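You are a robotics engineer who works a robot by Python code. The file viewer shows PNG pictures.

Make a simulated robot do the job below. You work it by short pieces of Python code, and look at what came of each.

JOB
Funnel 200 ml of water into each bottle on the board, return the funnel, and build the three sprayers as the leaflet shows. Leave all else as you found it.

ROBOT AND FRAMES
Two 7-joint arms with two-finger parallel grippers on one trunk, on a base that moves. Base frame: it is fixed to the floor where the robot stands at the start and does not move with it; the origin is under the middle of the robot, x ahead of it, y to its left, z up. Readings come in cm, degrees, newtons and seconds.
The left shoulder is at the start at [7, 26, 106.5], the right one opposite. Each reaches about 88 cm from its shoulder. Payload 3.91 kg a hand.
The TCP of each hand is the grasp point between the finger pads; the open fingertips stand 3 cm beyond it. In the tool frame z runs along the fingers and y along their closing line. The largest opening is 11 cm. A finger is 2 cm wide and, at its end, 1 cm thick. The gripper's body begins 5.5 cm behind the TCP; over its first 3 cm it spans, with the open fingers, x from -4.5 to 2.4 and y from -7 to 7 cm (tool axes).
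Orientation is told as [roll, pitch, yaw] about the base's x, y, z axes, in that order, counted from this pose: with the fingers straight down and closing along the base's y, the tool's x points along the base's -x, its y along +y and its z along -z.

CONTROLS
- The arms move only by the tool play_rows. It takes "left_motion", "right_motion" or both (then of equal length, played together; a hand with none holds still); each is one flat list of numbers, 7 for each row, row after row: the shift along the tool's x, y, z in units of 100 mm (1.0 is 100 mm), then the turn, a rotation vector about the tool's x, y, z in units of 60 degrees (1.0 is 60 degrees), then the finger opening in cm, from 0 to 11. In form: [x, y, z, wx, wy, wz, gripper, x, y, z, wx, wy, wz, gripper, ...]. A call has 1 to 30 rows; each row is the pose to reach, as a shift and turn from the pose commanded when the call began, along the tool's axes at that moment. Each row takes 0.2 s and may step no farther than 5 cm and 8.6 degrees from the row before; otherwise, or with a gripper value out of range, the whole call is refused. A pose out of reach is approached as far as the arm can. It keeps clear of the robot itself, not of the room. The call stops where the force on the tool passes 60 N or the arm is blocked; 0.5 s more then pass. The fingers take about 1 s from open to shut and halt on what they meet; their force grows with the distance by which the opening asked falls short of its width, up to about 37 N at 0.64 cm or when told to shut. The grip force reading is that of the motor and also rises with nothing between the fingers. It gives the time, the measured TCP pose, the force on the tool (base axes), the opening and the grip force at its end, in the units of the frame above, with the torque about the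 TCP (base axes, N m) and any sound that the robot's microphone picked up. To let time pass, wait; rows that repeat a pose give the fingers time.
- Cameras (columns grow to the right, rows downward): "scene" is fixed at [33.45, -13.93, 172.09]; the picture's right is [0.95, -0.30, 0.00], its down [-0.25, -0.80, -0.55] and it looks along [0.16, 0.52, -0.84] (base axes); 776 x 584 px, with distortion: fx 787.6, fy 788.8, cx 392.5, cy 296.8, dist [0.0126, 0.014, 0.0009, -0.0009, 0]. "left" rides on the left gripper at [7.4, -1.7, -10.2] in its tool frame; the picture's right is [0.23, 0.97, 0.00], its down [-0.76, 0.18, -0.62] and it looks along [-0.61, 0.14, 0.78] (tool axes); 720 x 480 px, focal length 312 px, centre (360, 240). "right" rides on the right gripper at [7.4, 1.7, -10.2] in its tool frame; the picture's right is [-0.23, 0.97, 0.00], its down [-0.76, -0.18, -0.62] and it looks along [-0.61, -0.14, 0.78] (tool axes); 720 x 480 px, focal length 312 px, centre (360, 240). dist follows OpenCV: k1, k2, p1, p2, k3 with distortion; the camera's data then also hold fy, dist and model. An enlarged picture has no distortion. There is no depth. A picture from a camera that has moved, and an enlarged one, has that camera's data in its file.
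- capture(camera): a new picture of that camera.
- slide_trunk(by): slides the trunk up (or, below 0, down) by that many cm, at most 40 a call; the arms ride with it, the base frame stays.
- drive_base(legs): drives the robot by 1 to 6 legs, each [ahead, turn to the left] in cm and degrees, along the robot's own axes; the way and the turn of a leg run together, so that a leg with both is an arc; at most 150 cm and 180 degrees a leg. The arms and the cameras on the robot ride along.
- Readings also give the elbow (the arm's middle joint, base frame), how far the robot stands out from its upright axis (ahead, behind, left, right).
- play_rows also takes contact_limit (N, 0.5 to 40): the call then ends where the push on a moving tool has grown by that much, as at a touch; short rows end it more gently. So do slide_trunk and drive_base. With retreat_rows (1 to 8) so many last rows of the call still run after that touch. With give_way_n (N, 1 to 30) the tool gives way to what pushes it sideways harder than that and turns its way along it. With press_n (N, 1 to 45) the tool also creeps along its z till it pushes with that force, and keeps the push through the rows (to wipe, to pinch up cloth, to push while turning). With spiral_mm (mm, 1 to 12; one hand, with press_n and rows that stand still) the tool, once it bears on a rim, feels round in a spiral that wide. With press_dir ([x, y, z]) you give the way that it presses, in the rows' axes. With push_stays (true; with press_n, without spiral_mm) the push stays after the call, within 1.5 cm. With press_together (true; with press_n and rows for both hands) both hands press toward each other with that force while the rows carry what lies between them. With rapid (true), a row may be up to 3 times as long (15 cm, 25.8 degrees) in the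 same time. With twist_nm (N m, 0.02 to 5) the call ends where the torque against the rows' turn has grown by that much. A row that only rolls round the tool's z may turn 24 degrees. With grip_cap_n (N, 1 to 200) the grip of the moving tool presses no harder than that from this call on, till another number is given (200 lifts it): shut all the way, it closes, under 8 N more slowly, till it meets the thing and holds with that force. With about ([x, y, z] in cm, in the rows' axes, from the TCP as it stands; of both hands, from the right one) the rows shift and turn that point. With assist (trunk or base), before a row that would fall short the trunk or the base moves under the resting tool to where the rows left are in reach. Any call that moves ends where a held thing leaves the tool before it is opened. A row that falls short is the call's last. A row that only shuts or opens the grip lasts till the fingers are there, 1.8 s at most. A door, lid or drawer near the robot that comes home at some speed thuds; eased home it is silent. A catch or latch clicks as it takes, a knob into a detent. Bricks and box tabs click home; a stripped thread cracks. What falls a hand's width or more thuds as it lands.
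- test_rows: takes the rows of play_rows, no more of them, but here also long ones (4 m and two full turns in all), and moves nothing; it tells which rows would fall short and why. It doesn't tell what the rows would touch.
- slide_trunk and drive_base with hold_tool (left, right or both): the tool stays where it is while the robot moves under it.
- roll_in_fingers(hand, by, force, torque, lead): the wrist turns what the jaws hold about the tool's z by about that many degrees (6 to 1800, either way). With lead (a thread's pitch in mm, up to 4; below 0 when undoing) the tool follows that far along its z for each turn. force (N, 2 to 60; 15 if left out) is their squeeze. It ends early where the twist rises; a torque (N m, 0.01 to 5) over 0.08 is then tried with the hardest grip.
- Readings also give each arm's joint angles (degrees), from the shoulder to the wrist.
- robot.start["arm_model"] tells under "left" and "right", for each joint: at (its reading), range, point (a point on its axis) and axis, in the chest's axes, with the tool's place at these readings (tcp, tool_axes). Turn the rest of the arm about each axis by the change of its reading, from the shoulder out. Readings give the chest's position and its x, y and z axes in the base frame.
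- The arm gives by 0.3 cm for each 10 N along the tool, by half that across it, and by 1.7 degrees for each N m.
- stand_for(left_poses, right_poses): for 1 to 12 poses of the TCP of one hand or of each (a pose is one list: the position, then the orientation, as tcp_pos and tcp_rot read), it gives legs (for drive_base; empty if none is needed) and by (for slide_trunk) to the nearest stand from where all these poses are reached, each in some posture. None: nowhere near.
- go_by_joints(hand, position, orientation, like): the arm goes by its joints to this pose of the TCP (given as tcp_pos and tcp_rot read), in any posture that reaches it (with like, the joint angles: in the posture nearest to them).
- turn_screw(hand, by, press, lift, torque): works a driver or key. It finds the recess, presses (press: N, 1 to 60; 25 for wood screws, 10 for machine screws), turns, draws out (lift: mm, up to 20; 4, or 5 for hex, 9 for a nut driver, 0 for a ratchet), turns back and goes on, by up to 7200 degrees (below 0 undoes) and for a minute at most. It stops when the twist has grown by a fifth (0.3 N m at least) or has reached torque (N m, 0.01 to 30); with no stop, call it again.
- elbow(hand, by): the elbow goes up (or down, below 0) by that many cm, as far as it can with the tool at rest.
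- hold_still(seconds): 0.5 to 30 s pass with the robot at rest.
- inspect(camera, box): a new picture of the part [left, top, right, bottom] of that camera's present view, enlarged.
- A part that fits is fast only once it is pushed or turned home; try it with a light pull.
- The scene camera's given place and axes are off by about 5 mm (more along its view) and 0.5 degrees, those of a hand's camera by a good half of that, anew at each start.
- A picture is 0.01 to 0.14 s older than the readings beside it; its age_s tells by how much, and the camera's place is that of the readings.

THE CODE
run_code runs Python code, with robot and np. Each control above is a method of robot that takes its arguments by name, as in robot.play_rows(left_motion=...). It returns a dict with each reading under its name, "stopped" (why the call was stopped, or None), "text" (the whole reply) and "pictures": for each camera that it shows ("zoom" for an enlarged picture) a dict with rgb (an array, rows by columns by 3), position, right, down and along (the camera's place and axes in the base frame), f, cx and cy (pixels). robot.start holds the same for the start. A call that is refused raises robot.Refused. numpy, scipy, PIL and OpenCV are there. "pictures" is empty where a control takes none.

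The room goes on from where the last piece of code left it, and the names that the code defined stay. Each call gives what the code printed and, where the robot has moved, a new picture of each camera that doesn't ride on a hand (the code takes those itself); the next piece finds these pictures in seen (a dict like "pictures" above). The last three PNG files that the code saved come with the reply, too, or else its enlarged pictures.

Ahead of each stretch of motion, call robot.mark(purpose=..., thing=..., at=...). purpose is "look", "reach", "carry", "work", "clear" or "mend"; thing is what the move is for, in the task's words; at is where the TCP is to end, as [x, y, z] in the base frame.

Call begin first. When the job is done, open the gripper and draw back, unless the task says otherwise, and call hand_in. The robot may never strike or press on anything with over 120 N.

Request:
begin()

```text
The code runs in /workdir/runs/start0.
clock: 0.0
left_tcp_pos: [37.46, 50.01, 103.56]
left_tcp_rot: [0.1, -0.1, 0.0]
left_contact_force: [-0.2, -1.0, -0.5]
left_ft_torque: [0.0, 0.03, 0.0]
left_width: 11.01
left_gripper_force: 0.0
left_joint angles: [-5.1, 135.0, 6.9, 113.8, -67.9, 40.0, 126.9]
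left_elbow: [12.4, 52.59, 133.08]
right_tcp_pos: [31.54, 3.09, 112.05]
right_tcp_rot: [-0.1, 0.1, 0.0]
right_contact_force: [-0.5, -0.8, 0.6]
right_ft_torque: [0.04, -0.03, 0.0]
right_width: 10.99
right_gripper_force: 0.1
right_joint angles: [140.2, -1.2, -80.6, 103.5, -81.8, 50.1, -157.1]
right_elbow: [30.72, -22.43, 135.71]
trunk travel left (down, up): [-57.5, 36.5]
robot x, y, heading: [0.19, 0.07, -0.1]
stands out: [42.8, 28.4, 60.6, 32.3]
chest position: [0.13, 0.01, 106.45]
chest axes: [[1.0, 0.0, -0.0001], [0.0, 1.0, -0.0002], [0.0001, 0.0002, 1.0]]
at 0 s; pictures: scene
```

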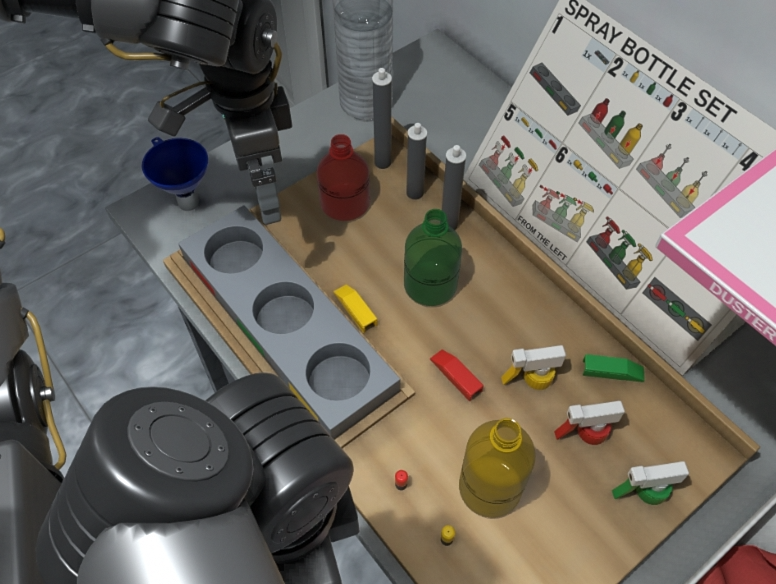

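```python
from PIL import Image
import os, json
print(robot.start.keys())
print(robot.start['text'] if 'text' in robot.start else '')
print(robot.start['arm_model'])
def save(p,name):
    Image.fromarray(np.asarray(p['rgb']).astype(np.uint8)).save(name)
l=robot.capture(camera='left'); r=robot.capture(camera='right')
print(l['text'])
print({k:v for k,v in l['pictures']['left'].items() if k!='rgb'})
save(l['pictures']['left'],'l.png'); save(r['pictures']['right'],'r.png')
z=robot.inspect(camera='scene',box=[460,0,776,380])
save(z['pictures']['zoom'],'z.png')
print({k:v for k,v in z['pictures']['zoom'].items() if k!='rgb'}, z['pictures']['zoom']['rgb'].shape)
```

```text
dict_keys(['stopped', 'text', 'clock', 'left_tcp_pos', 'left_tcp_rot', 'left_contact_force', 'left_ft_torque', 'left_width', 'left_gripper_force', 'left_joint angles', 'left_elbow', 'right_tcp_pos', 'right_tcp_rot', 'right_contact_force', 'right_ft_torque', 'right_width', 'right_gripper_force', 'right_joint angles', 'right_elbow', 'trunk travel left (down, up)', 'robot x, y, heading', 'stands out', 'chest position', 'chest axes', 'pictures', 'arm_model'])
clock: 0.0
left_tcp_pos: [37.46, 50.01, 103.56]
left_tcp_rot: [0.1, -0.1, 0.0]
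left_contact_force: [-0.2, -1.0, -0.5]
left_ft_torque: [0.0, 0.03, 0.0]
left_width: 11.01
left_gripper_force: 0.0
left_joint angles: [-5.1, 135.0, 6.9, 113.8, -67.9, 40.0, 126.9]
left_elbow: [12.4, 52.59, 133.08]
right_tcp_pos: [31.54, 3.09, 112.05]
right_tcp_rot: [-0.1, 0.1, 0.0]
right_contact_force: [-0.5, -0.8, 0.6]
right_ft_torque: [0.04, -0.03, 0.0]
right_width: 10.99
right_gripper_force: 0.1
right_joint angles: [140.2, -1.2, -80.6, 103.5, -81.8, 50.1, -157.1]
right_elbow: [30.72, -22.43, 135.71]
trunk travel left (down, up): [-57.5, 36.5]
robot x, y, heading: [0.19, 0.07, -0.1]
stands out: [42.8, 28.4, 60.6, 32.3]
chest position: [0.13, 0.01, 106.45]
chest axes: [[1.0, 0.0, -0.0001], [0.0, 1.0, -0.0002], [0.0001, 0.0002, 1.0]]
{'left': {'at': [-5.07, 135.01, 6.86, 113.8, -67.95, 40.02, 126.85], 'range': [[-66.0, 170.0], [-23.0, 147.0], [-147.0, 147.0], [2.0, 144.0], [-84.0, 84.0], [-115.0, 115.0], [-172.0, 172.0]], 'point': [[6.99, 18.75, 0.01], [6.99, 25.99, 0.01], [7.7, 34.01, 8.01], [12.44, 52.48, 26.66], [34.43, 45.96, 21.99], [37.43, 49.96, 16.05], [37.43, 49.96, 10.55]], 'axis': [[0.0, -1.0, -0.0002], [0.9961, 0.0, -0.0882], [-0.0624, -0.7069, -0.7046], [0.057, 0.7023, -0.7096], [-0.4591, -0.6127, -0.6433], [-0.8003, 0.5997, 0.0], [-0.0002, -0.0003, 1.0]], 'slides': [False, False, False, False, False, False, False], 'tcp': [37.43, 49.96, -2.95], 'tool_axes': [[-1.0, -0.0001, -0.0002], [-0.0001, 1.0, 0.0003], [0.0002, 0.0003, -1.0]]}, 'right': {'at': [140.17, -1.17, -80.56, 103.46, -81.79, 50.12, -157.06], 'range': [[-66.0, 170.0], [-23.0, 147.0], [-147.0, 147.0], [2.0, 144.0], [-84.0, 84.0], [-115.0, 115.0], [-172.0, 172.0]], 'point': [[6.99, -18.8, 0.0], [6.99, -26.04, 0.0], [14.26, -25.81, 8.72], [30.79, -22.22, 29.34], [26.02, 0.71, 29.6], [31.51, 3.02, 24.63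], [31.51, 3.03, 19.13]], 'axis': [[0.0, -1.0, -0.0002], [0.768, 0.0001, -0.6404], [0.6403, 0.0202, 0.7679], [-0.7555, -0.1641, 0.6343], [0.5904, 0.2492, 0.7677], [-0.389, 0.9212, 0.0002], [0.0004, 0.0003, -1.0]], 'slides': [False, False, False, False, False, False, False], 'tcp': [31.51, 3.03, 5.63], 'tool_axes': [[-1.0, 0.0007, -0.0004], [0.0007, 1.0, 0.0003], [0.0004, 0.0003, -1.0]]}}
taken
{'position': array([ 29.95,  48.34, 113.67]), 'right': array([-0.2268,  0.9739, -0.0013]), 'down': array([0.7615, 0.1781, 0.6232]), 'along': array([ 0.6071,  0.1404, -0.7821]), 'f': 312.3, 'cx': 360.0, 'cy': 240.0, 'age_s': 0.022}
{'position': array([ 33.45, -13.93, 172.09]), 'right': array([ 0.9541, -0.2994,  0.    ]), 'down': array([-0.2504, -0.798 , -0.5483]), 'along': array([ 0.1641,  0.5231, -0.8363]), 'f': 1212.3, 'cx': 165.7, 'cy': 455.6, 'age_s': 0.047} (584, 776, 3)
at 0 s; pictures: l.png, r.png, z.png
```

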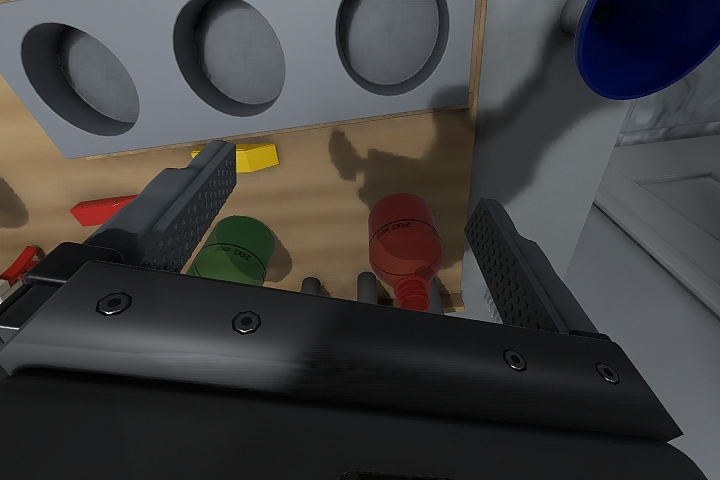

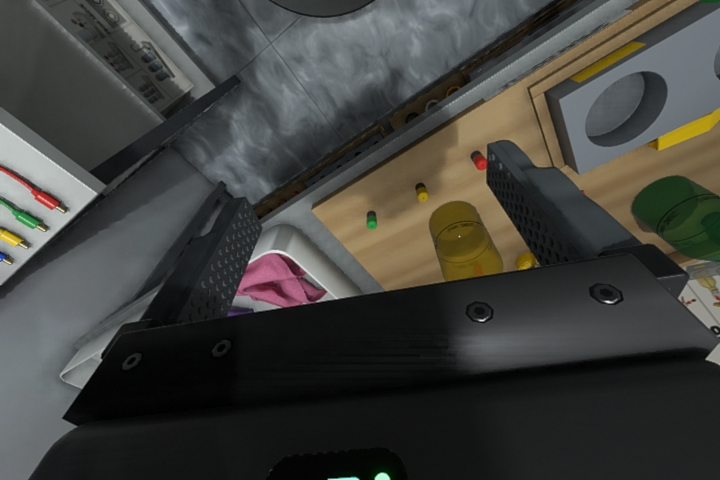

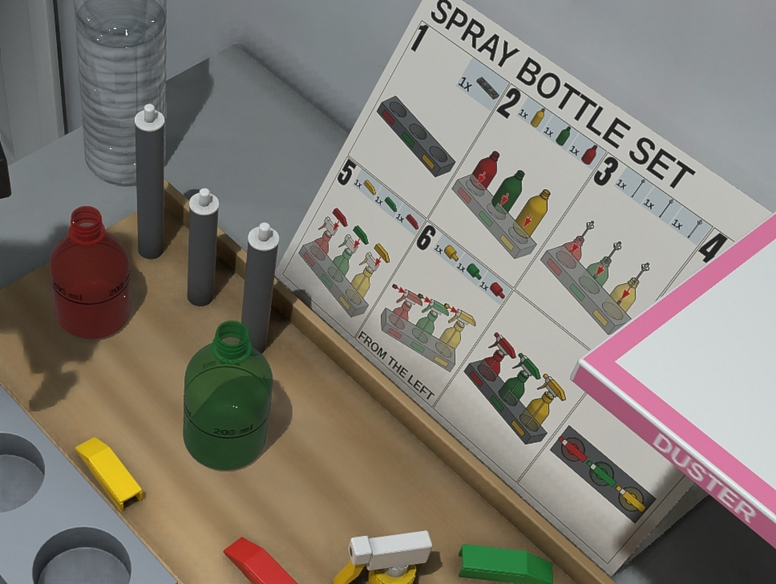

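```python
def zoom(cam,box,name):
    z=robot.inspect(camera=cam,box=box)['pictures']['zoom']
    save(z,name); return z
zoom('scene',[520,20,660,130],'z1.png')
zoom('scene',[565,65,695,175],'z2.png')
zoom('scene',[625,100,765,230],'z3.png')
```

```text
at 0 s; pictures: z1.png, z2.png, z3.png
```

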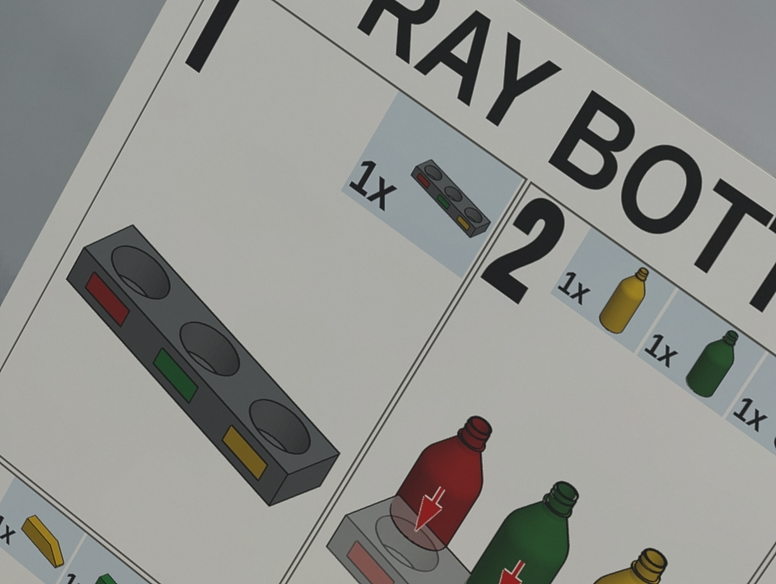

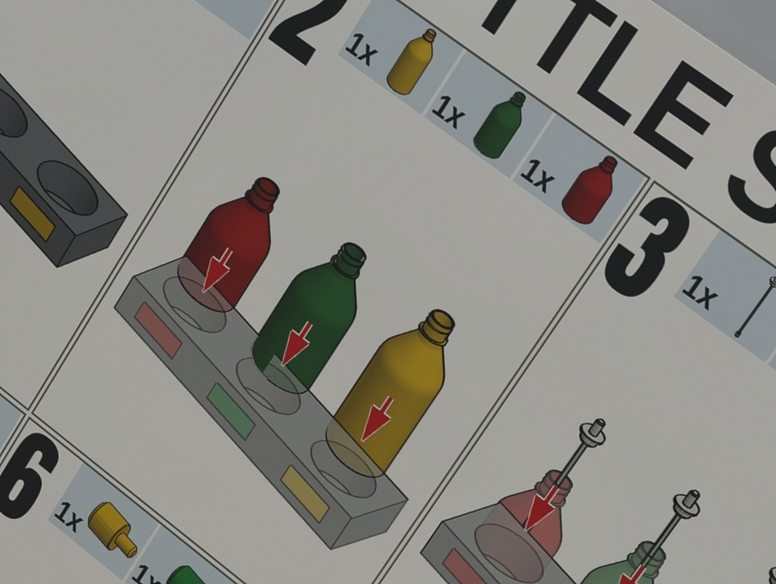

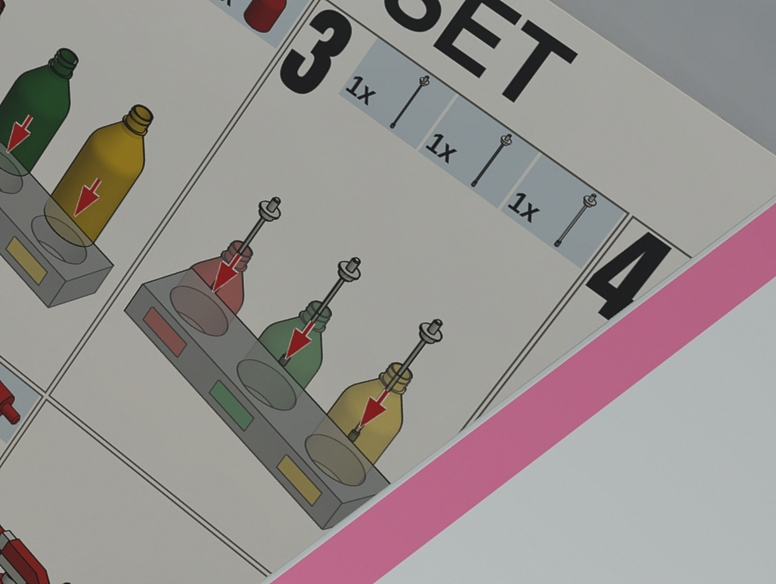

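```python
zoom('scene',[460,100,590,215],'z1.png')
zoom('scene',[510,140,640,270],'z2.png')
zoom('scene',[570,200,740,360],'z3.png')
```

```text
at 0 s; pictures: z1.png, z2.png, z3.png
```

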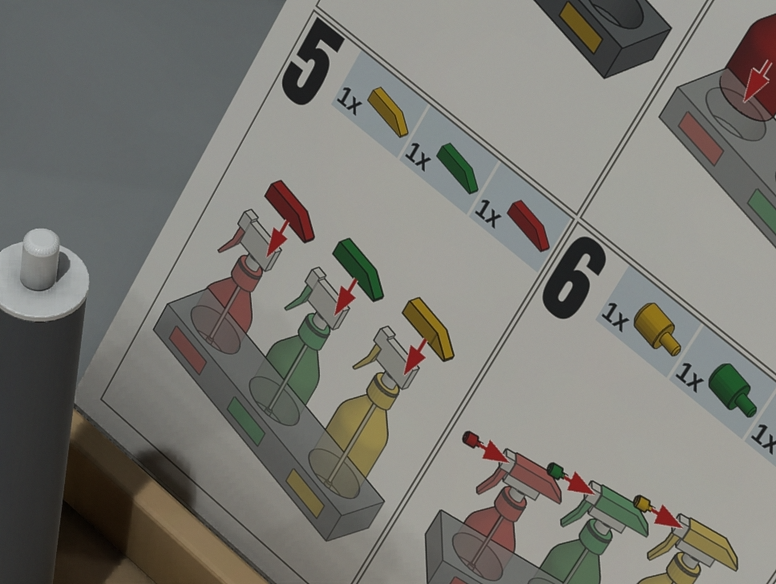

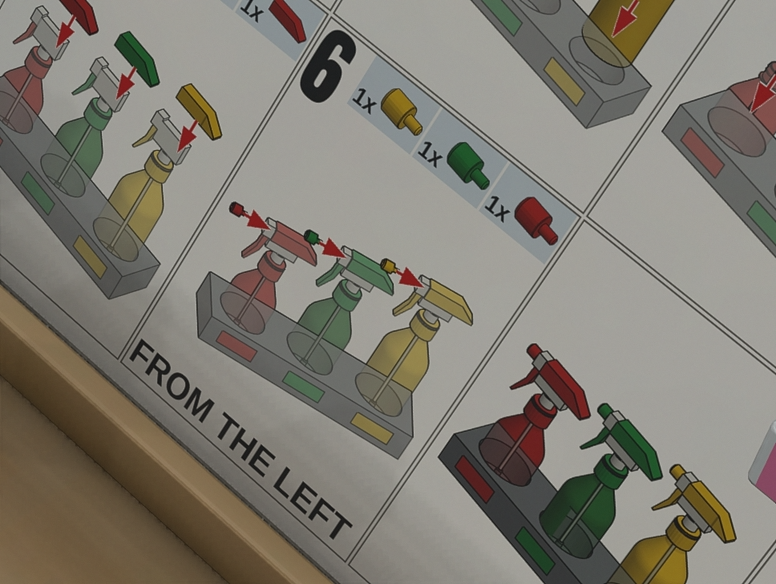

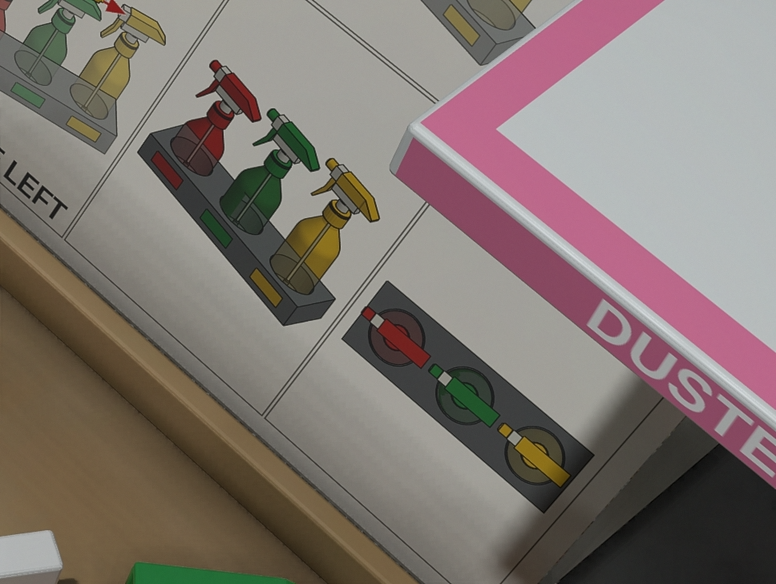

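```python
zoom('scene',[490,320,620,420],'z1.png')
zoom('scene',[540,385,700,520],'z2.png')
zoom('scene',[370,400,560,560],'z3.png')
```

```text
at 0 s; pictures: z1.png, z2.png, z3.png
```

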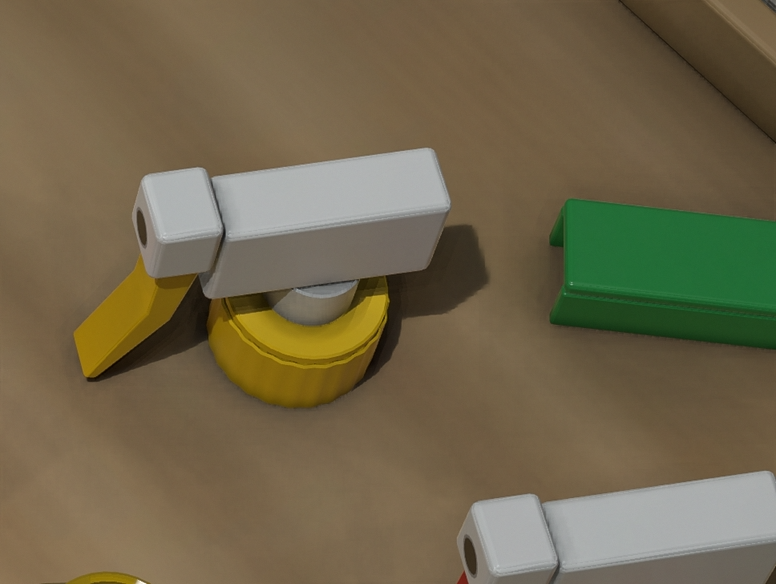

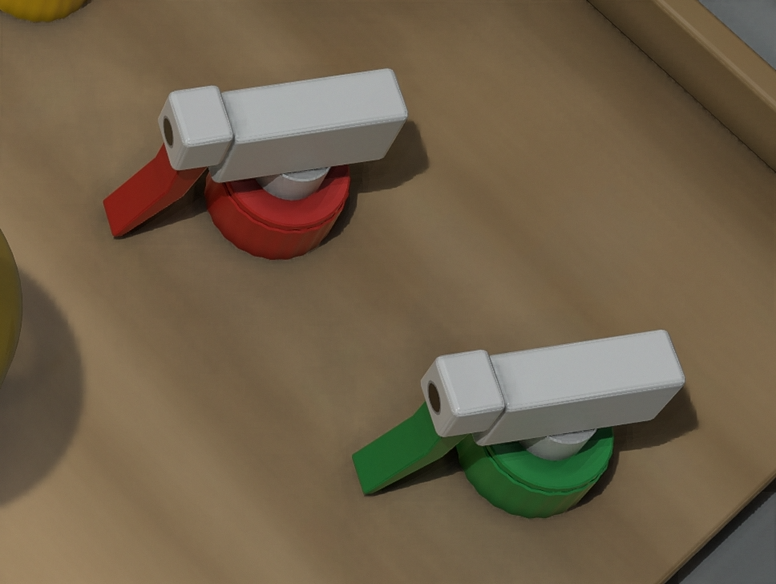

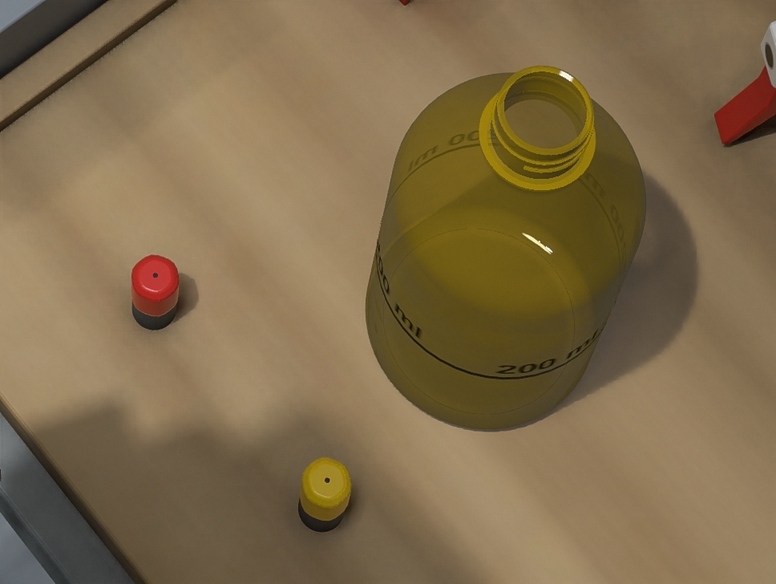

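```python
zoom('scene',[110,110,270,230],'z1.png')
zoom('scene',[290,0,490,230],'z2.png')
zoom('scene',[150,190,440,460],'z3.png')
```

```text
at 0 s; pictures: z1.png, z2.png, z3.png
```

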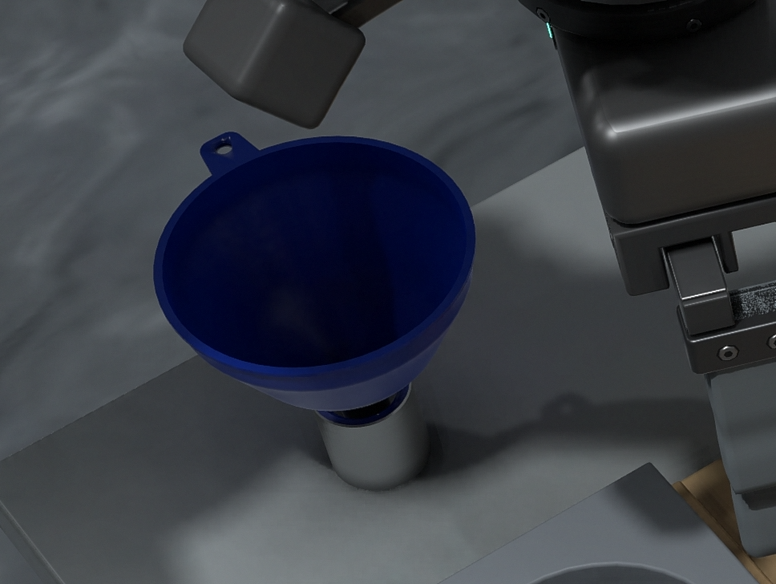

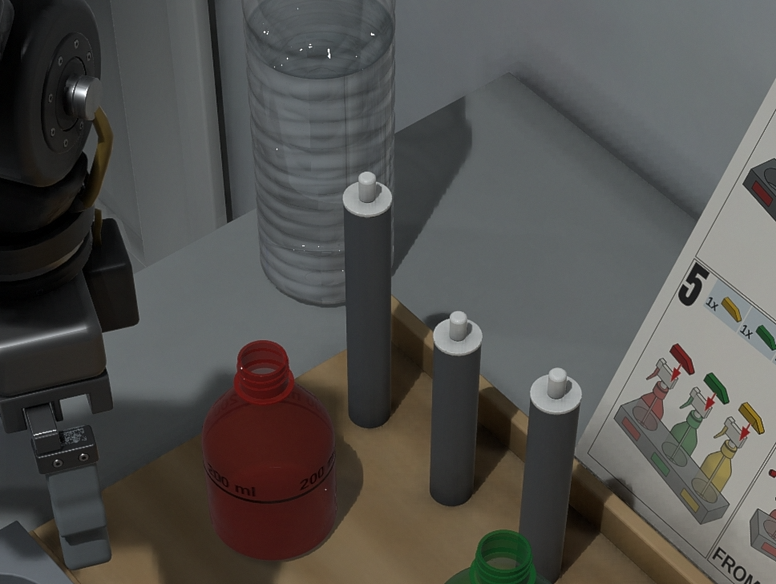

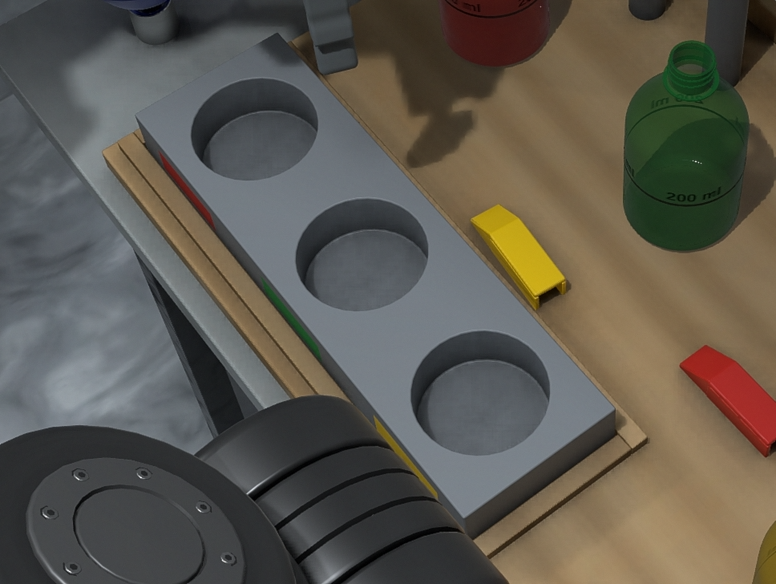

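```python
import cv2
from scipy.spatial.transform import Rotation as Rot
S0=robot.start['pictures']['scene']
print({k:v for k,v in S0.items() if k!='rgb'})
def ray(p,u,v):
    fx=p['f']; fy=p.get('fy',fx)
    if p.get('dist') is not None:
        K=np.array([[fx,0,p['cx']],[0,fy,p['cy']],[0,0,1.]])
        x,y=cv2.undistortPoints(np.array([[[u,v]]],float),K,np.array(p['dist'],float))[0,0]
    else:
        x,y=(u-p['cx'])/fx,(v-p['cy'])/fy
    d=np.array(p['along'])+x*np.array(p['right'])+y*np.array(p['down'])
    return np.array(p['position'],float), d/np.linalg.norm(d)
def onz(p,u,v,z):
    o,d=ray(p,u,v); return o+d*(z-o[2])/d[2]
def proj(p,X):
    X=np.atleast_2d(np.array(X,float))-np.array(p['position'])
    c=np.stack([X@np.array(p['right']),X@np.array(p['down']),X@np.array(p['along'])],1)
    fx=p['f']; fy=p.get('fy',fx)
    if p.get('dist') is not None:
        K=np.array([[fx,0,p['cx']],[0,fy,p['cy']],[0,0,1.]])
        uv=cv2.projectPoints(c,np.zeros(3),np.zeros(3),K,np.array(p['dist'],float))[0][:,0]
    else:
        uv=np.stack([p['cx']+fx*c[:,0]/c[:,2],p['cy']+fy*c[:,1]/c[:,2]],1)
    return uv if len(uv)>1 else uv[0]
def tri(*obs):
    A=np.zeros((3,3)); b=np.zeros(3); rs=[]
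    for p,u,v in obs:
        o,d=ray(p,u,v); M=np.eye(3)-np.outer(d,d); A+=M; b+=M@o; rs.append((o,M))
    X=np.linalg.solve(A,b)
    return X.round(2),[round(float(np.linalg.norm(M@(X-o))),2) for o,M in rs]
L0=l['pictures']['left']; R0=r['pictures']['right']
zl=zoom('left',[0,0,480,320],'z1.png')
zr=zoom('right',[300,60,600,300],'z2.png')
zr2=zoom('right',[480,0,720,260],'z3.png')
print(zl['rgb'].shape)
```

```text
{'position': array([ 33.45, -13.93, 172.09]), 'right': array([ 0.9541, -0.2994,  0.    ]), 'down': array([-0.2504, -0.798 , -0.5483]), 'along': array([ 0.1641,  0.5231, -0.8363]), 'f': 787.6, 'cx': 392.5, 'cy': 296.8, 'fy': 788.8, 'dist': array([ 0.0126,  0.014 ,  0.0009, -0.0009,  0.    ]), 'model': 'radial', 'age_s': 0.047}
(480, 720, 3)
at 0 s; pictures: z1.png, z2.png, z3.png
```

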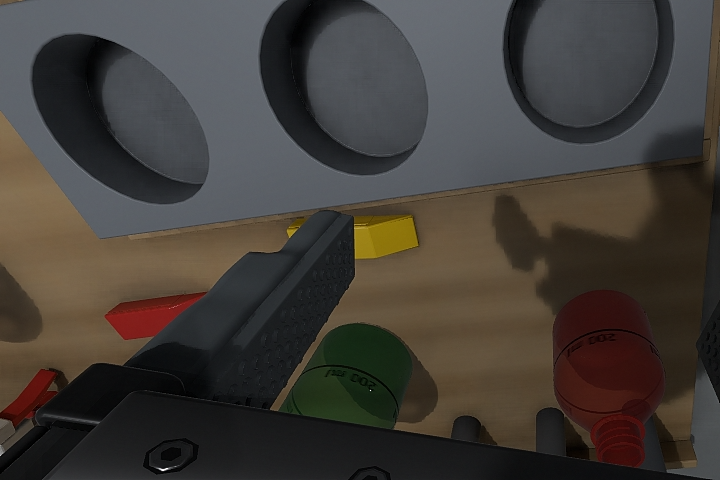

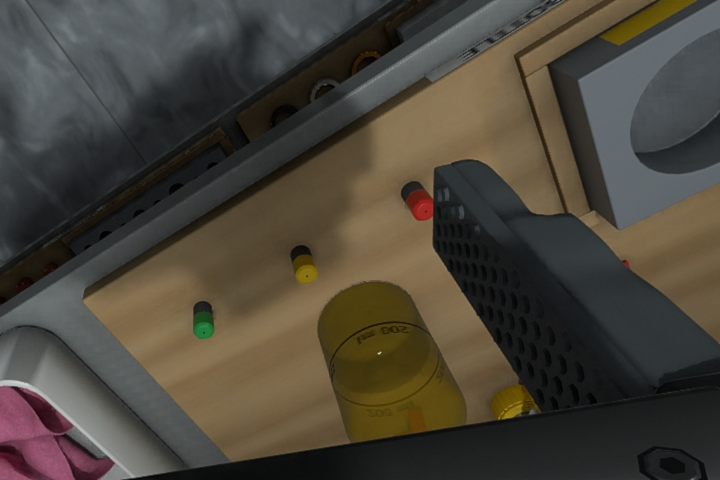

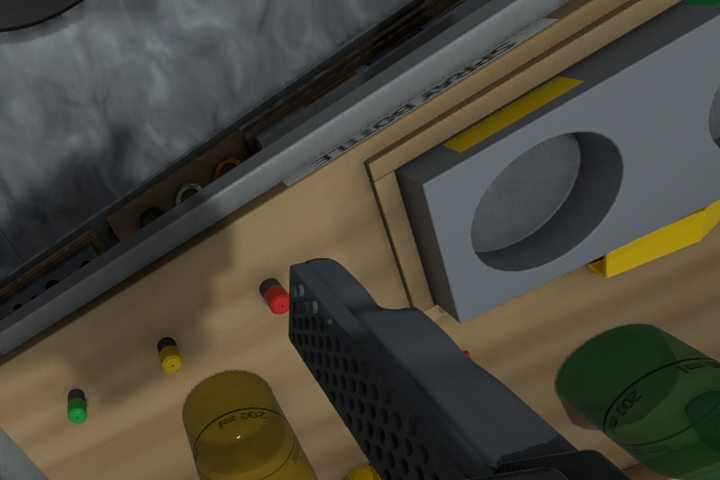

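```python
def Z(cam,box): return robot.inspect(camera=cam,box=box)['pictures']['zoom']
sA=Z('scene',[370,400,560,560]); sH=Z('scene',[150,190,440,460]); sT=Z('scene',[290,0,490,230]); sF=Z('scene',[110,110,270,230])
print('red noz',tri((sA,155,275),(zr,423,211)))
print('yel noz',tri((sA,327,480),(zr,306,275)))
print('H rf',tri((sH,465,519),(zr2,424,184)))
print('H rb',tri((sH,615,409),(zr2,461,322)),tri((sH,615,409),(zl,101,238)),tri((sH,615,409),(zr2,461,322),(zl,101,238)))
print('H lb',tri((sH,277,34),(zl,703,155)))
```

```text
red noz (array([43.88, 15.73, 86.98]), [0.39, 0.39])
yel noz (array([46.7 ,  8.23, 87.18]), [0.35, 0.35])
H rf (array([37.8 , 23.5 , 87.17]), [0.21, 0.21])
H rb (array([47.45, 27.19, 87.43]), [0.26, 0.26]) (array([46.83, 26.67, 88.68]), [0.38, 0.38]) (array([46.88, 26.53, 88.46]), [0.5, 0.24, 0.32])
H lb (array([34.63, 57.6 , 89.6 ]), [0.25, 0.25])
at 0 s; pictures: 021_zoom.png, 022_zoom.png, 023_zoom.png
```

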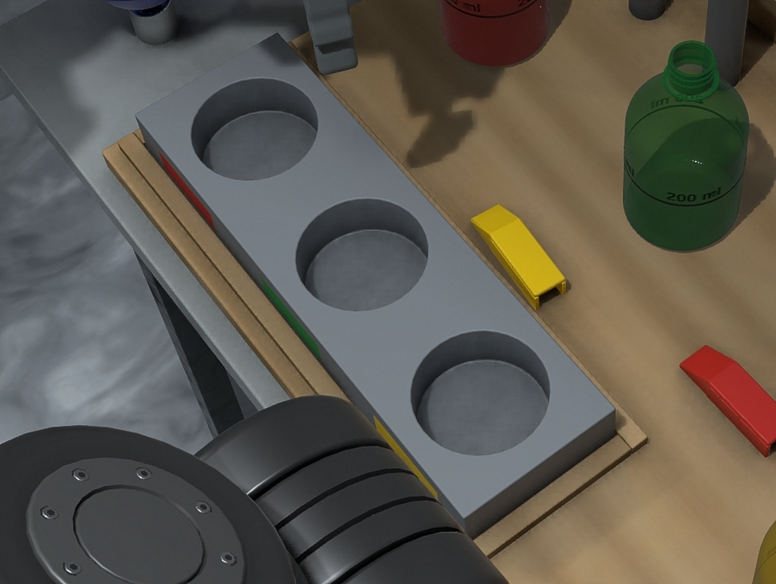

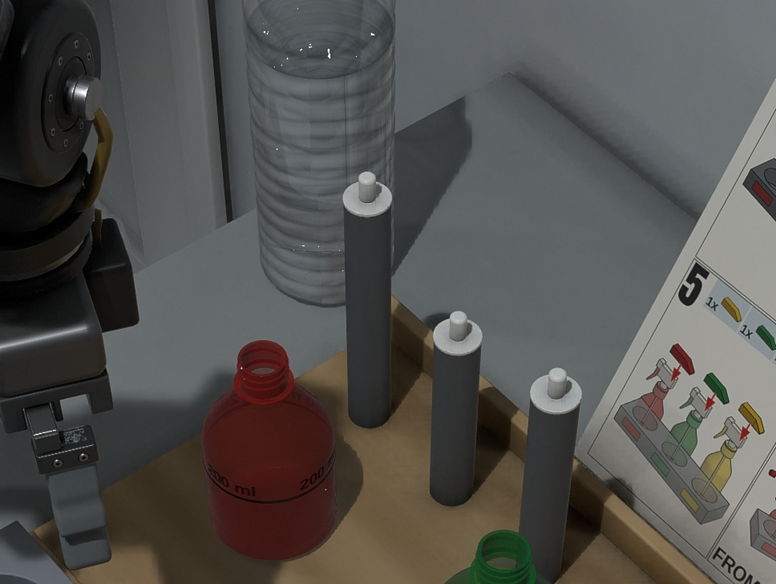

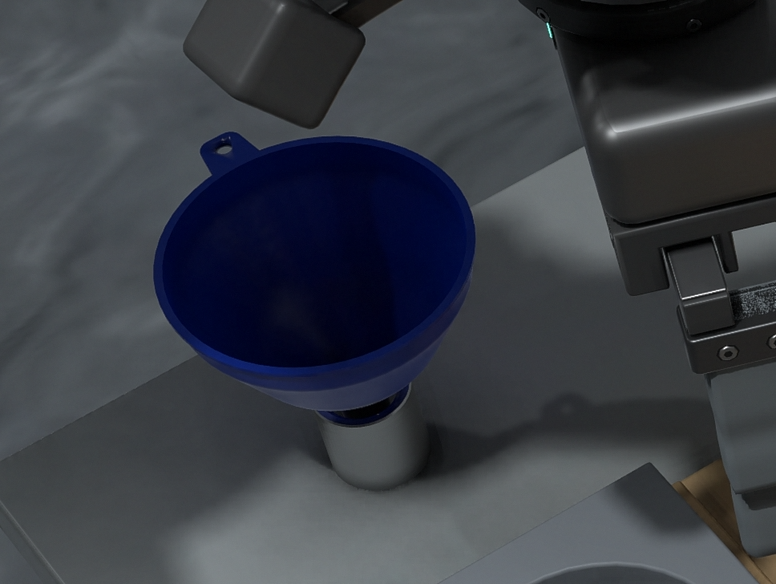

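```python
for z in (88.5,):
    P=[onz(sH,*uv,z) for uv in [(136,117),(277,34),(615,409),(465,519)]]
    print(np.round(P,2))
    for i in range(4):
        d=P[(i+1)%4]-P[i]; print(np.linalg.norm(d).round(2), np.degrees(np.arctan2(d[1],d[0])).round(2))
def topview(p,z,x0,x1,y0,y1,s=10):
    xs=np.arange(x1,x0,-1/s); ys=np.arange(y1,y0,-1/s)
    X,Y=np.meshgrid(xs,ys,indexing='ij')
    uv=proj(p,np.stack([X.ravel(),Y.ravel(),np.full(X.size,z)],1)).reshape(X.shape+(2,)).astype(np.float32)
    im=cv2.remap(np.asarray(p['rgb']).astype(np.uint8),uv[...,0],uv[...,1],cv2.INTER_CUBIC)
    for x in range(int(np.ceil(x0/10)*10),int(x1),10):
        r_=int((x1-x)*s); cv2.line(im,(0,r_),(im.shape[1],r_),(0,255,255),1); cv2.putText(im,str(x),(2,r_-2),0,0.5,(255,255,255),1)
    for y in range(int(np.ceil(y0/10)*10),int(y1),10):
        c_=int((y1-y)*s); cv2.line(im,(c_,0),(c_,im.shape[0]),(0,255,255),1); cv2.putText(im,str(y),(c_+2,14),0,0.5,(255,255,255),1)
    return im
Image.fromarray(topview(S0,85,10,100,-15,95)).save('top.png')
```

```text
[[25.32 54.8  88.5 ]
 [34.88 58.69 88.5 ]
 [47.22 26.94 88.5 ]
 [37.7  23.13 88.5 ]]
10.32 22.16
34.06 -68.76
10.26 -158.16
34.0 111.35
at 0 s; pictures: top.png
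```

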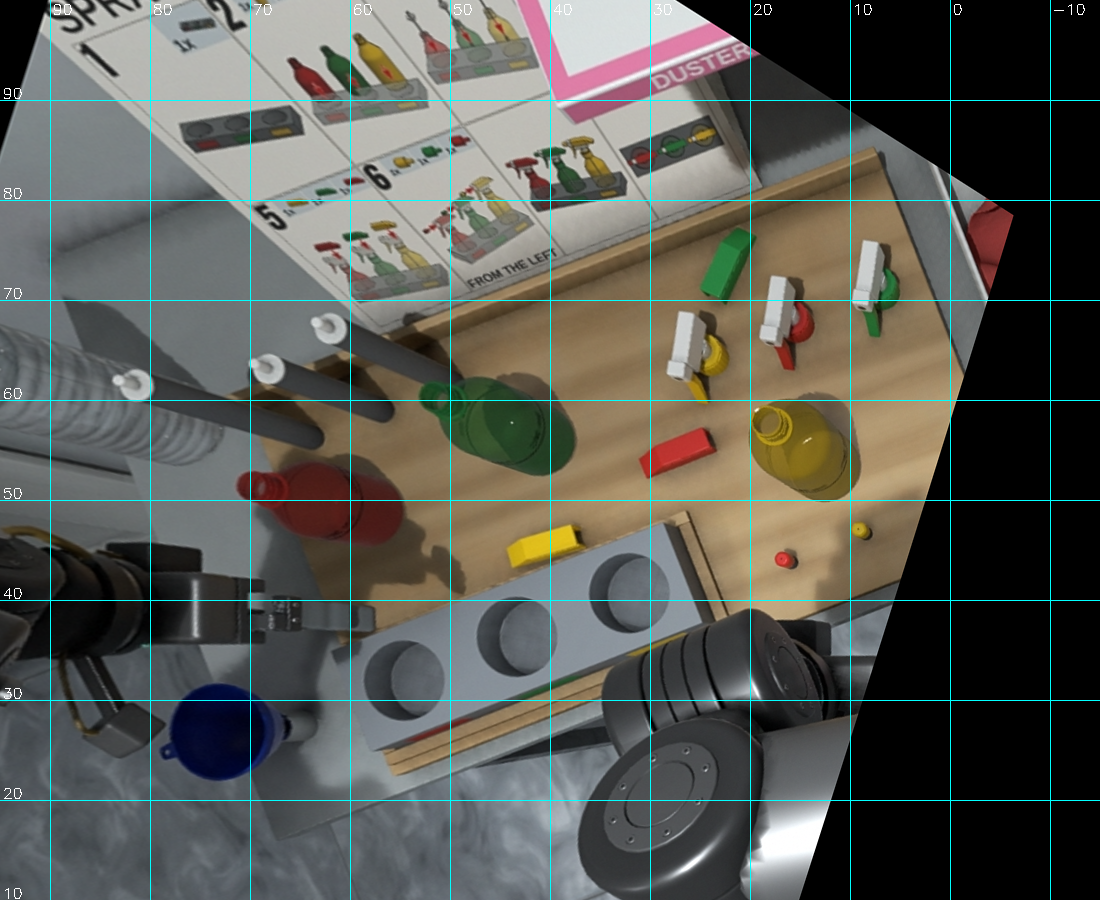

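```python
import time
sG=zoom('scene',[200,130,330,230],'z1.png')
T=np.array([37.46,50.01,103.56])
for dy in (-6.5,-5.5,5.5,6.5):
    for dx in (-1,1):
        print(dx,dy,proj(sG,T+[dx,dy,-3]).round(1))
zoom('left',[120,120,300,240],'z2.png')
zoom('left',[420,180,600,300],'z3.png')
```

```text
-1 -6.5 [402.3 597.7]
1 -6.5 [501.8 573.6]
-1 -5.5 [391.4 559.4]
1 -5.5 [490.3 535.6]
-1 5.5 [278.6 165.9]
1 5.5 [372.1 144.8]
-1 6.5 [269.  132.4]
1 6.5 [362.  111.6]
at 0 s; pictures: z1.png, z2.png, z3.png
```

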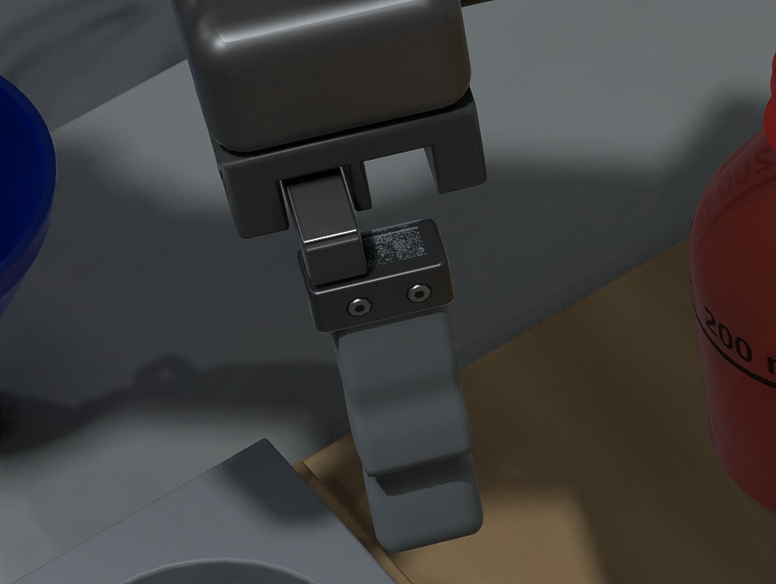

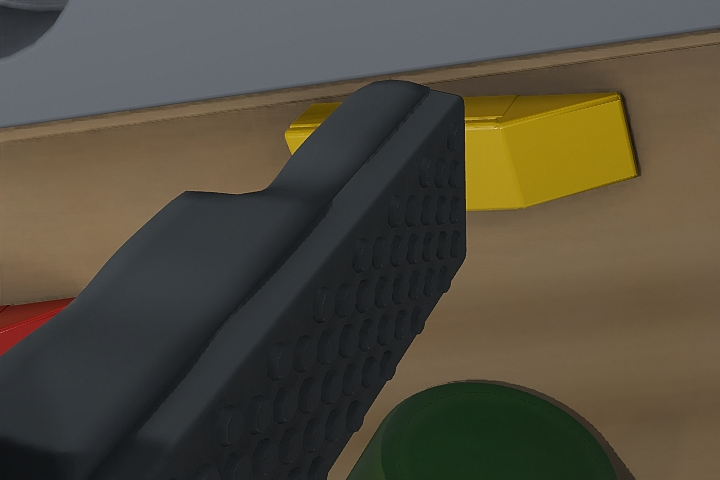

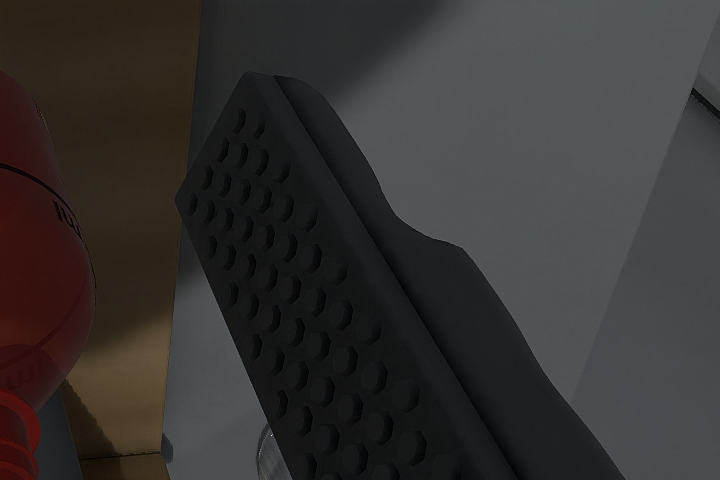

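```python
R_DOWN=np.array([[-1,0,0],[0,1,0],[0,0,-1.]])  # columns are tool axes
def Rm(rpy):
    return Rot.from_euler('xyz',rpy,degrees=True).as_matrix()@R_DOWN
def rpy(R):
    return Rot.from_matrix(R@R_DOWN.T).as_euler('xyz',degrees=True)
st=robot.start
def tool(st,h): return np.array(st[h+'_tcp_pos'],float), Rm(st[h+'_tcp_rot'])
def cam_in_tool(p,P,R):
    return R.T@(np.array(p['position'])-P), R.T@np.array(p['right']), R.T@np.array(p['down']), R.T@np.array(p['along'])
print(np.round(cam_in_tool(L0,*tool(st,'left')),3)); print(np.round(cam_in_tool(R0,*tool(st,'right')),3))
def enh(p,g=0.6):
    a=np.asarray(p['rgb']).astype(float)/255
    return (255*np.clip(a/np.percentile(a,99.5),0,1)**g).astype(np.uint8)
outs=[]
FZ={}
for h,boxes in (('left',[[180,125,270,185],[440,185,530,245]]),('right',[[205,180,295,270],[450,125,540,205]])):
    P,R=tool(st,h); row=[]
    for i,b in enumerate(boxes):
        z=Z(h,b); FZ[h,i]=z; im=enh(z).copy()
        for y in (-5.5,5.5):
            for x in (-1,1):
                uv=proj(z,P+R@[x,y,3]); 
                if 0<uv[0]<720 and 0<uv[1]<480:
                    cv2.circle(im,tuple(int(round(c)) for c in uv),3,(255,0,0),-1); print(h,i,x,y,uv.round(1),z['f'])
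        row.append(im)
    outs.append(np.hstack(row))
Image.fromarray(outs[0]).save('z1.png');Image.fromarray(outs[1]).save('z2.png')
```

```text
[[ 7.4920e+00 -1.6520e+00 -1.0126e+01]
 [ 2.2700e-01  9.7400e-01  3.0000e-03]
 [-7.6300e-01  1.7900e-01 -6.2200e-01]
 [-6.0600e-01  1.3900e-01  7.8300e-01]]
[[ 7.308e+00  1.642e+00 -1.028e+01]
 [-2.280e-01  9.740e-01 -1.000e-03]
 [-7.610e-01 -1.790e-01 -6.240e-01]
 [-6.080e-01 -1.410e-01  7.810e-01]]
left 0 1 -5.5 [493.2 208.4] 2498.0
left 1 -1 5.5 [131.8 379. ] 2498.0
left 1 1 5.5 [267.8 123.7] 2498.0
right 0 -1 -5.5 [432.3 249.3] 1665.4
right 0 1 -5.5 [341.3  77.2] 1665.4
right 1 -1 5.5 [259.4 354.6] 1873.5
right 1 1 5.5 [260.1 116.2] 1873.5
at 0 s; pictures: z1.png, z2.png
```

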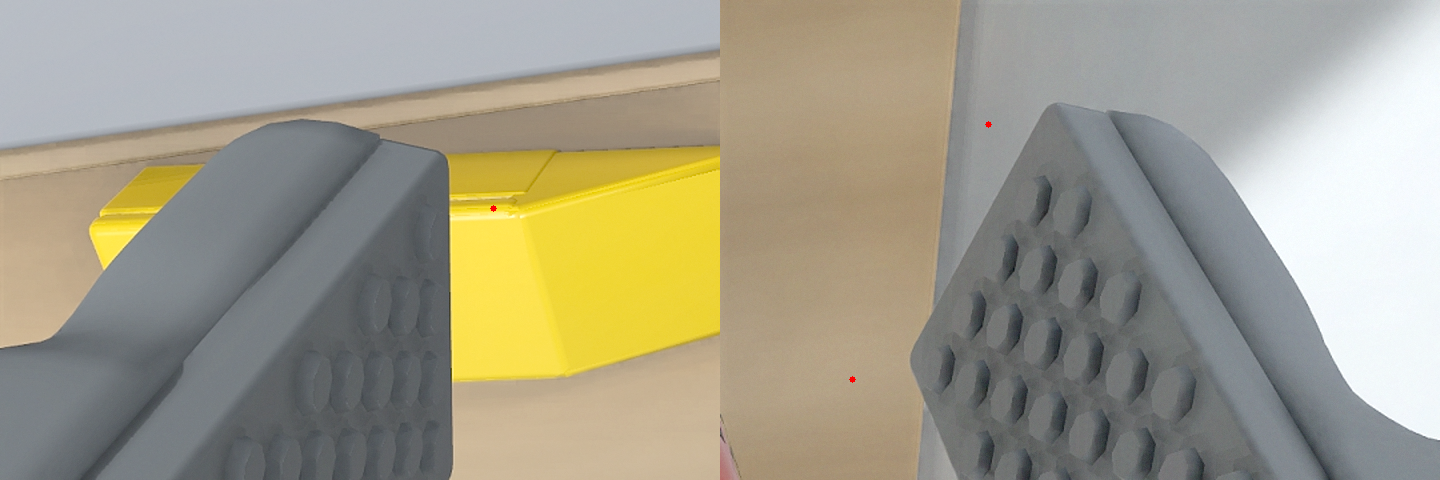

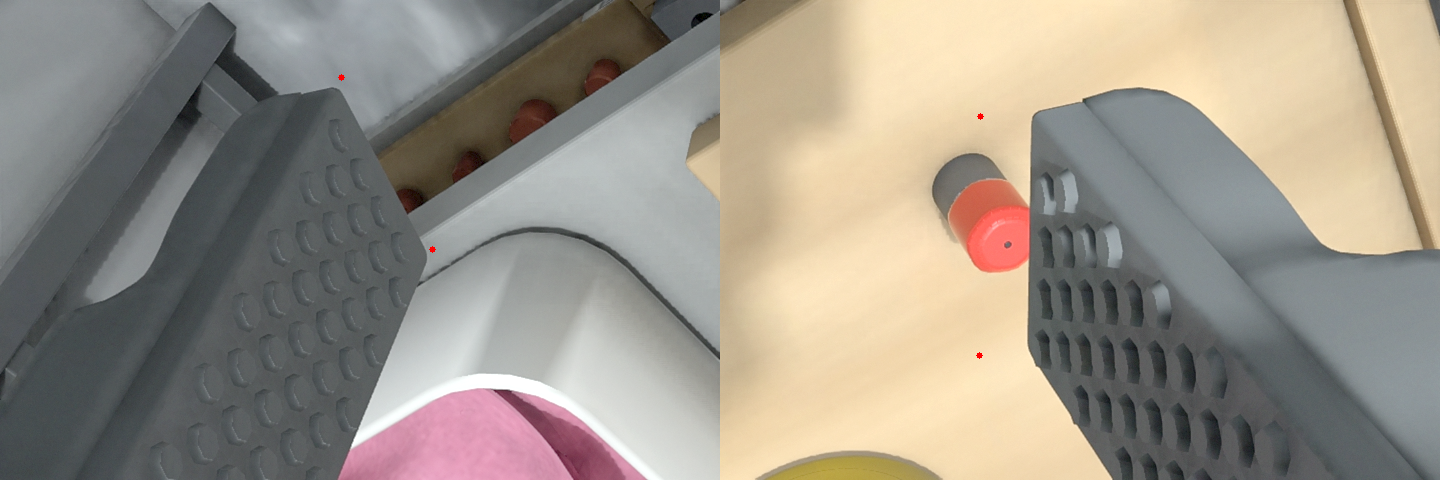

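```python
PIC={}
def zs(cam,center,w,name=None):
    W,H=(776,584) if cam=='scene' else (720,480)
    h=w*H/W
    x0=int(round(min(max(center[0]-w/2,0),W-w))); y0=int(round(min(max(center[1]-h/2,0),H-h)))
    z=Z(cam,[x0,y0,int(x0+w),int(y0+h)])
    z['cam']=cam
    if name: PIC[name]=z
    return z
def show(p,name,g=0.75):
    Image.fromarray(enh(p,g)).save(name)
def pair(ps,name,g=0.75):
    ims=[enh(p,g) for p in ps]; H=max(i.shape[0] for i in ims)
    ims=[np.pad(i,((0,H-i.shape[0]),(0,0),(0,0))) for i in ims]
    Image.fromarray(np.hstack(ims)).save(name)
show(zs('left',(90,160),180,'l0a'),'z1.png'); show(zs('left',(470,100),180,'l0b'),'z2.png'); show(zs('left',(630,60),180,'l0c'),'z3.png')
```

```text
at 0 s; pictures: z1.png, z2.png, z3.png
```

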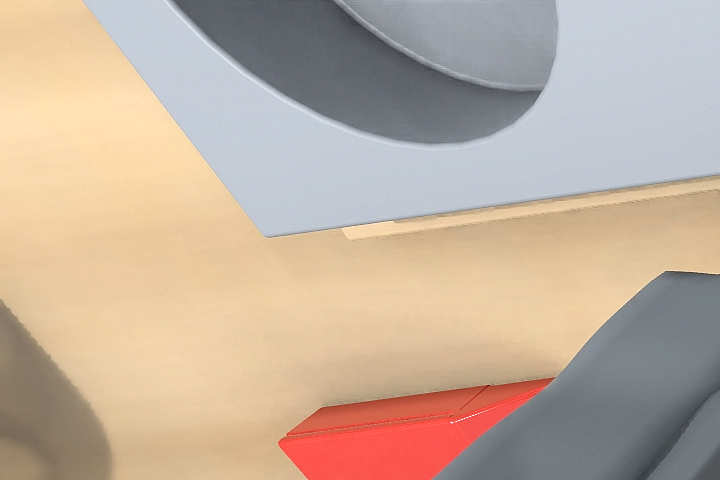

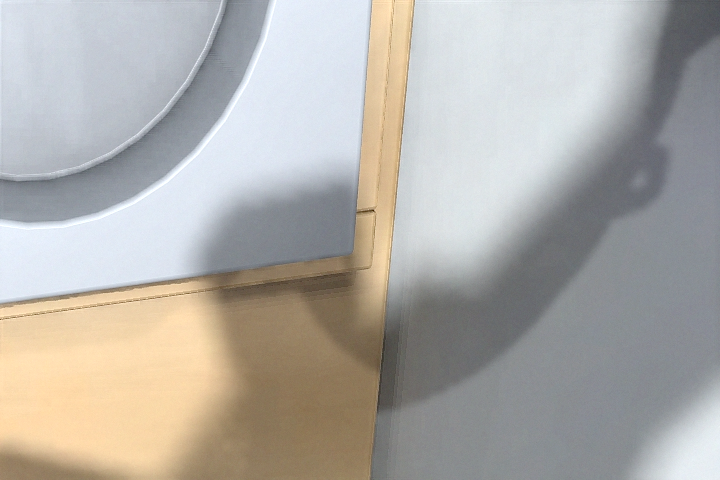

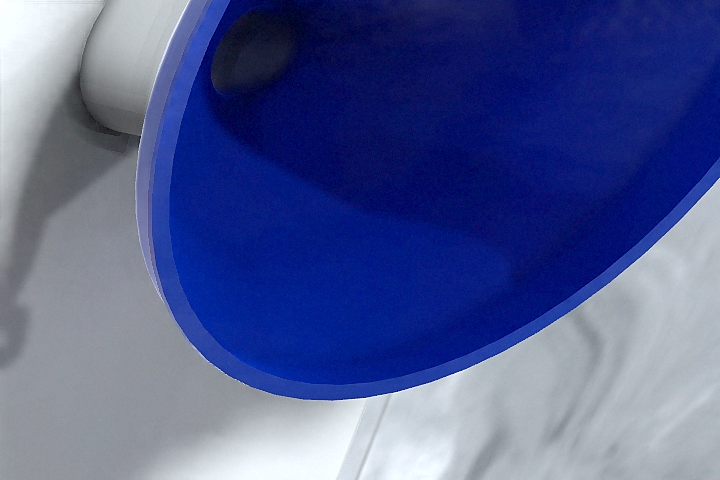

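```python
show(zs('scene',(375,405),130,'s0a'),'z1.png'); show(zs('scene',(215,235),130,'s0b'),'z2.png'); show(zs('right',(570,130),150,'r0a'),'z3.png')
```

```text
at 0 s; pictures: z1.png, z2.png, z3.png
```

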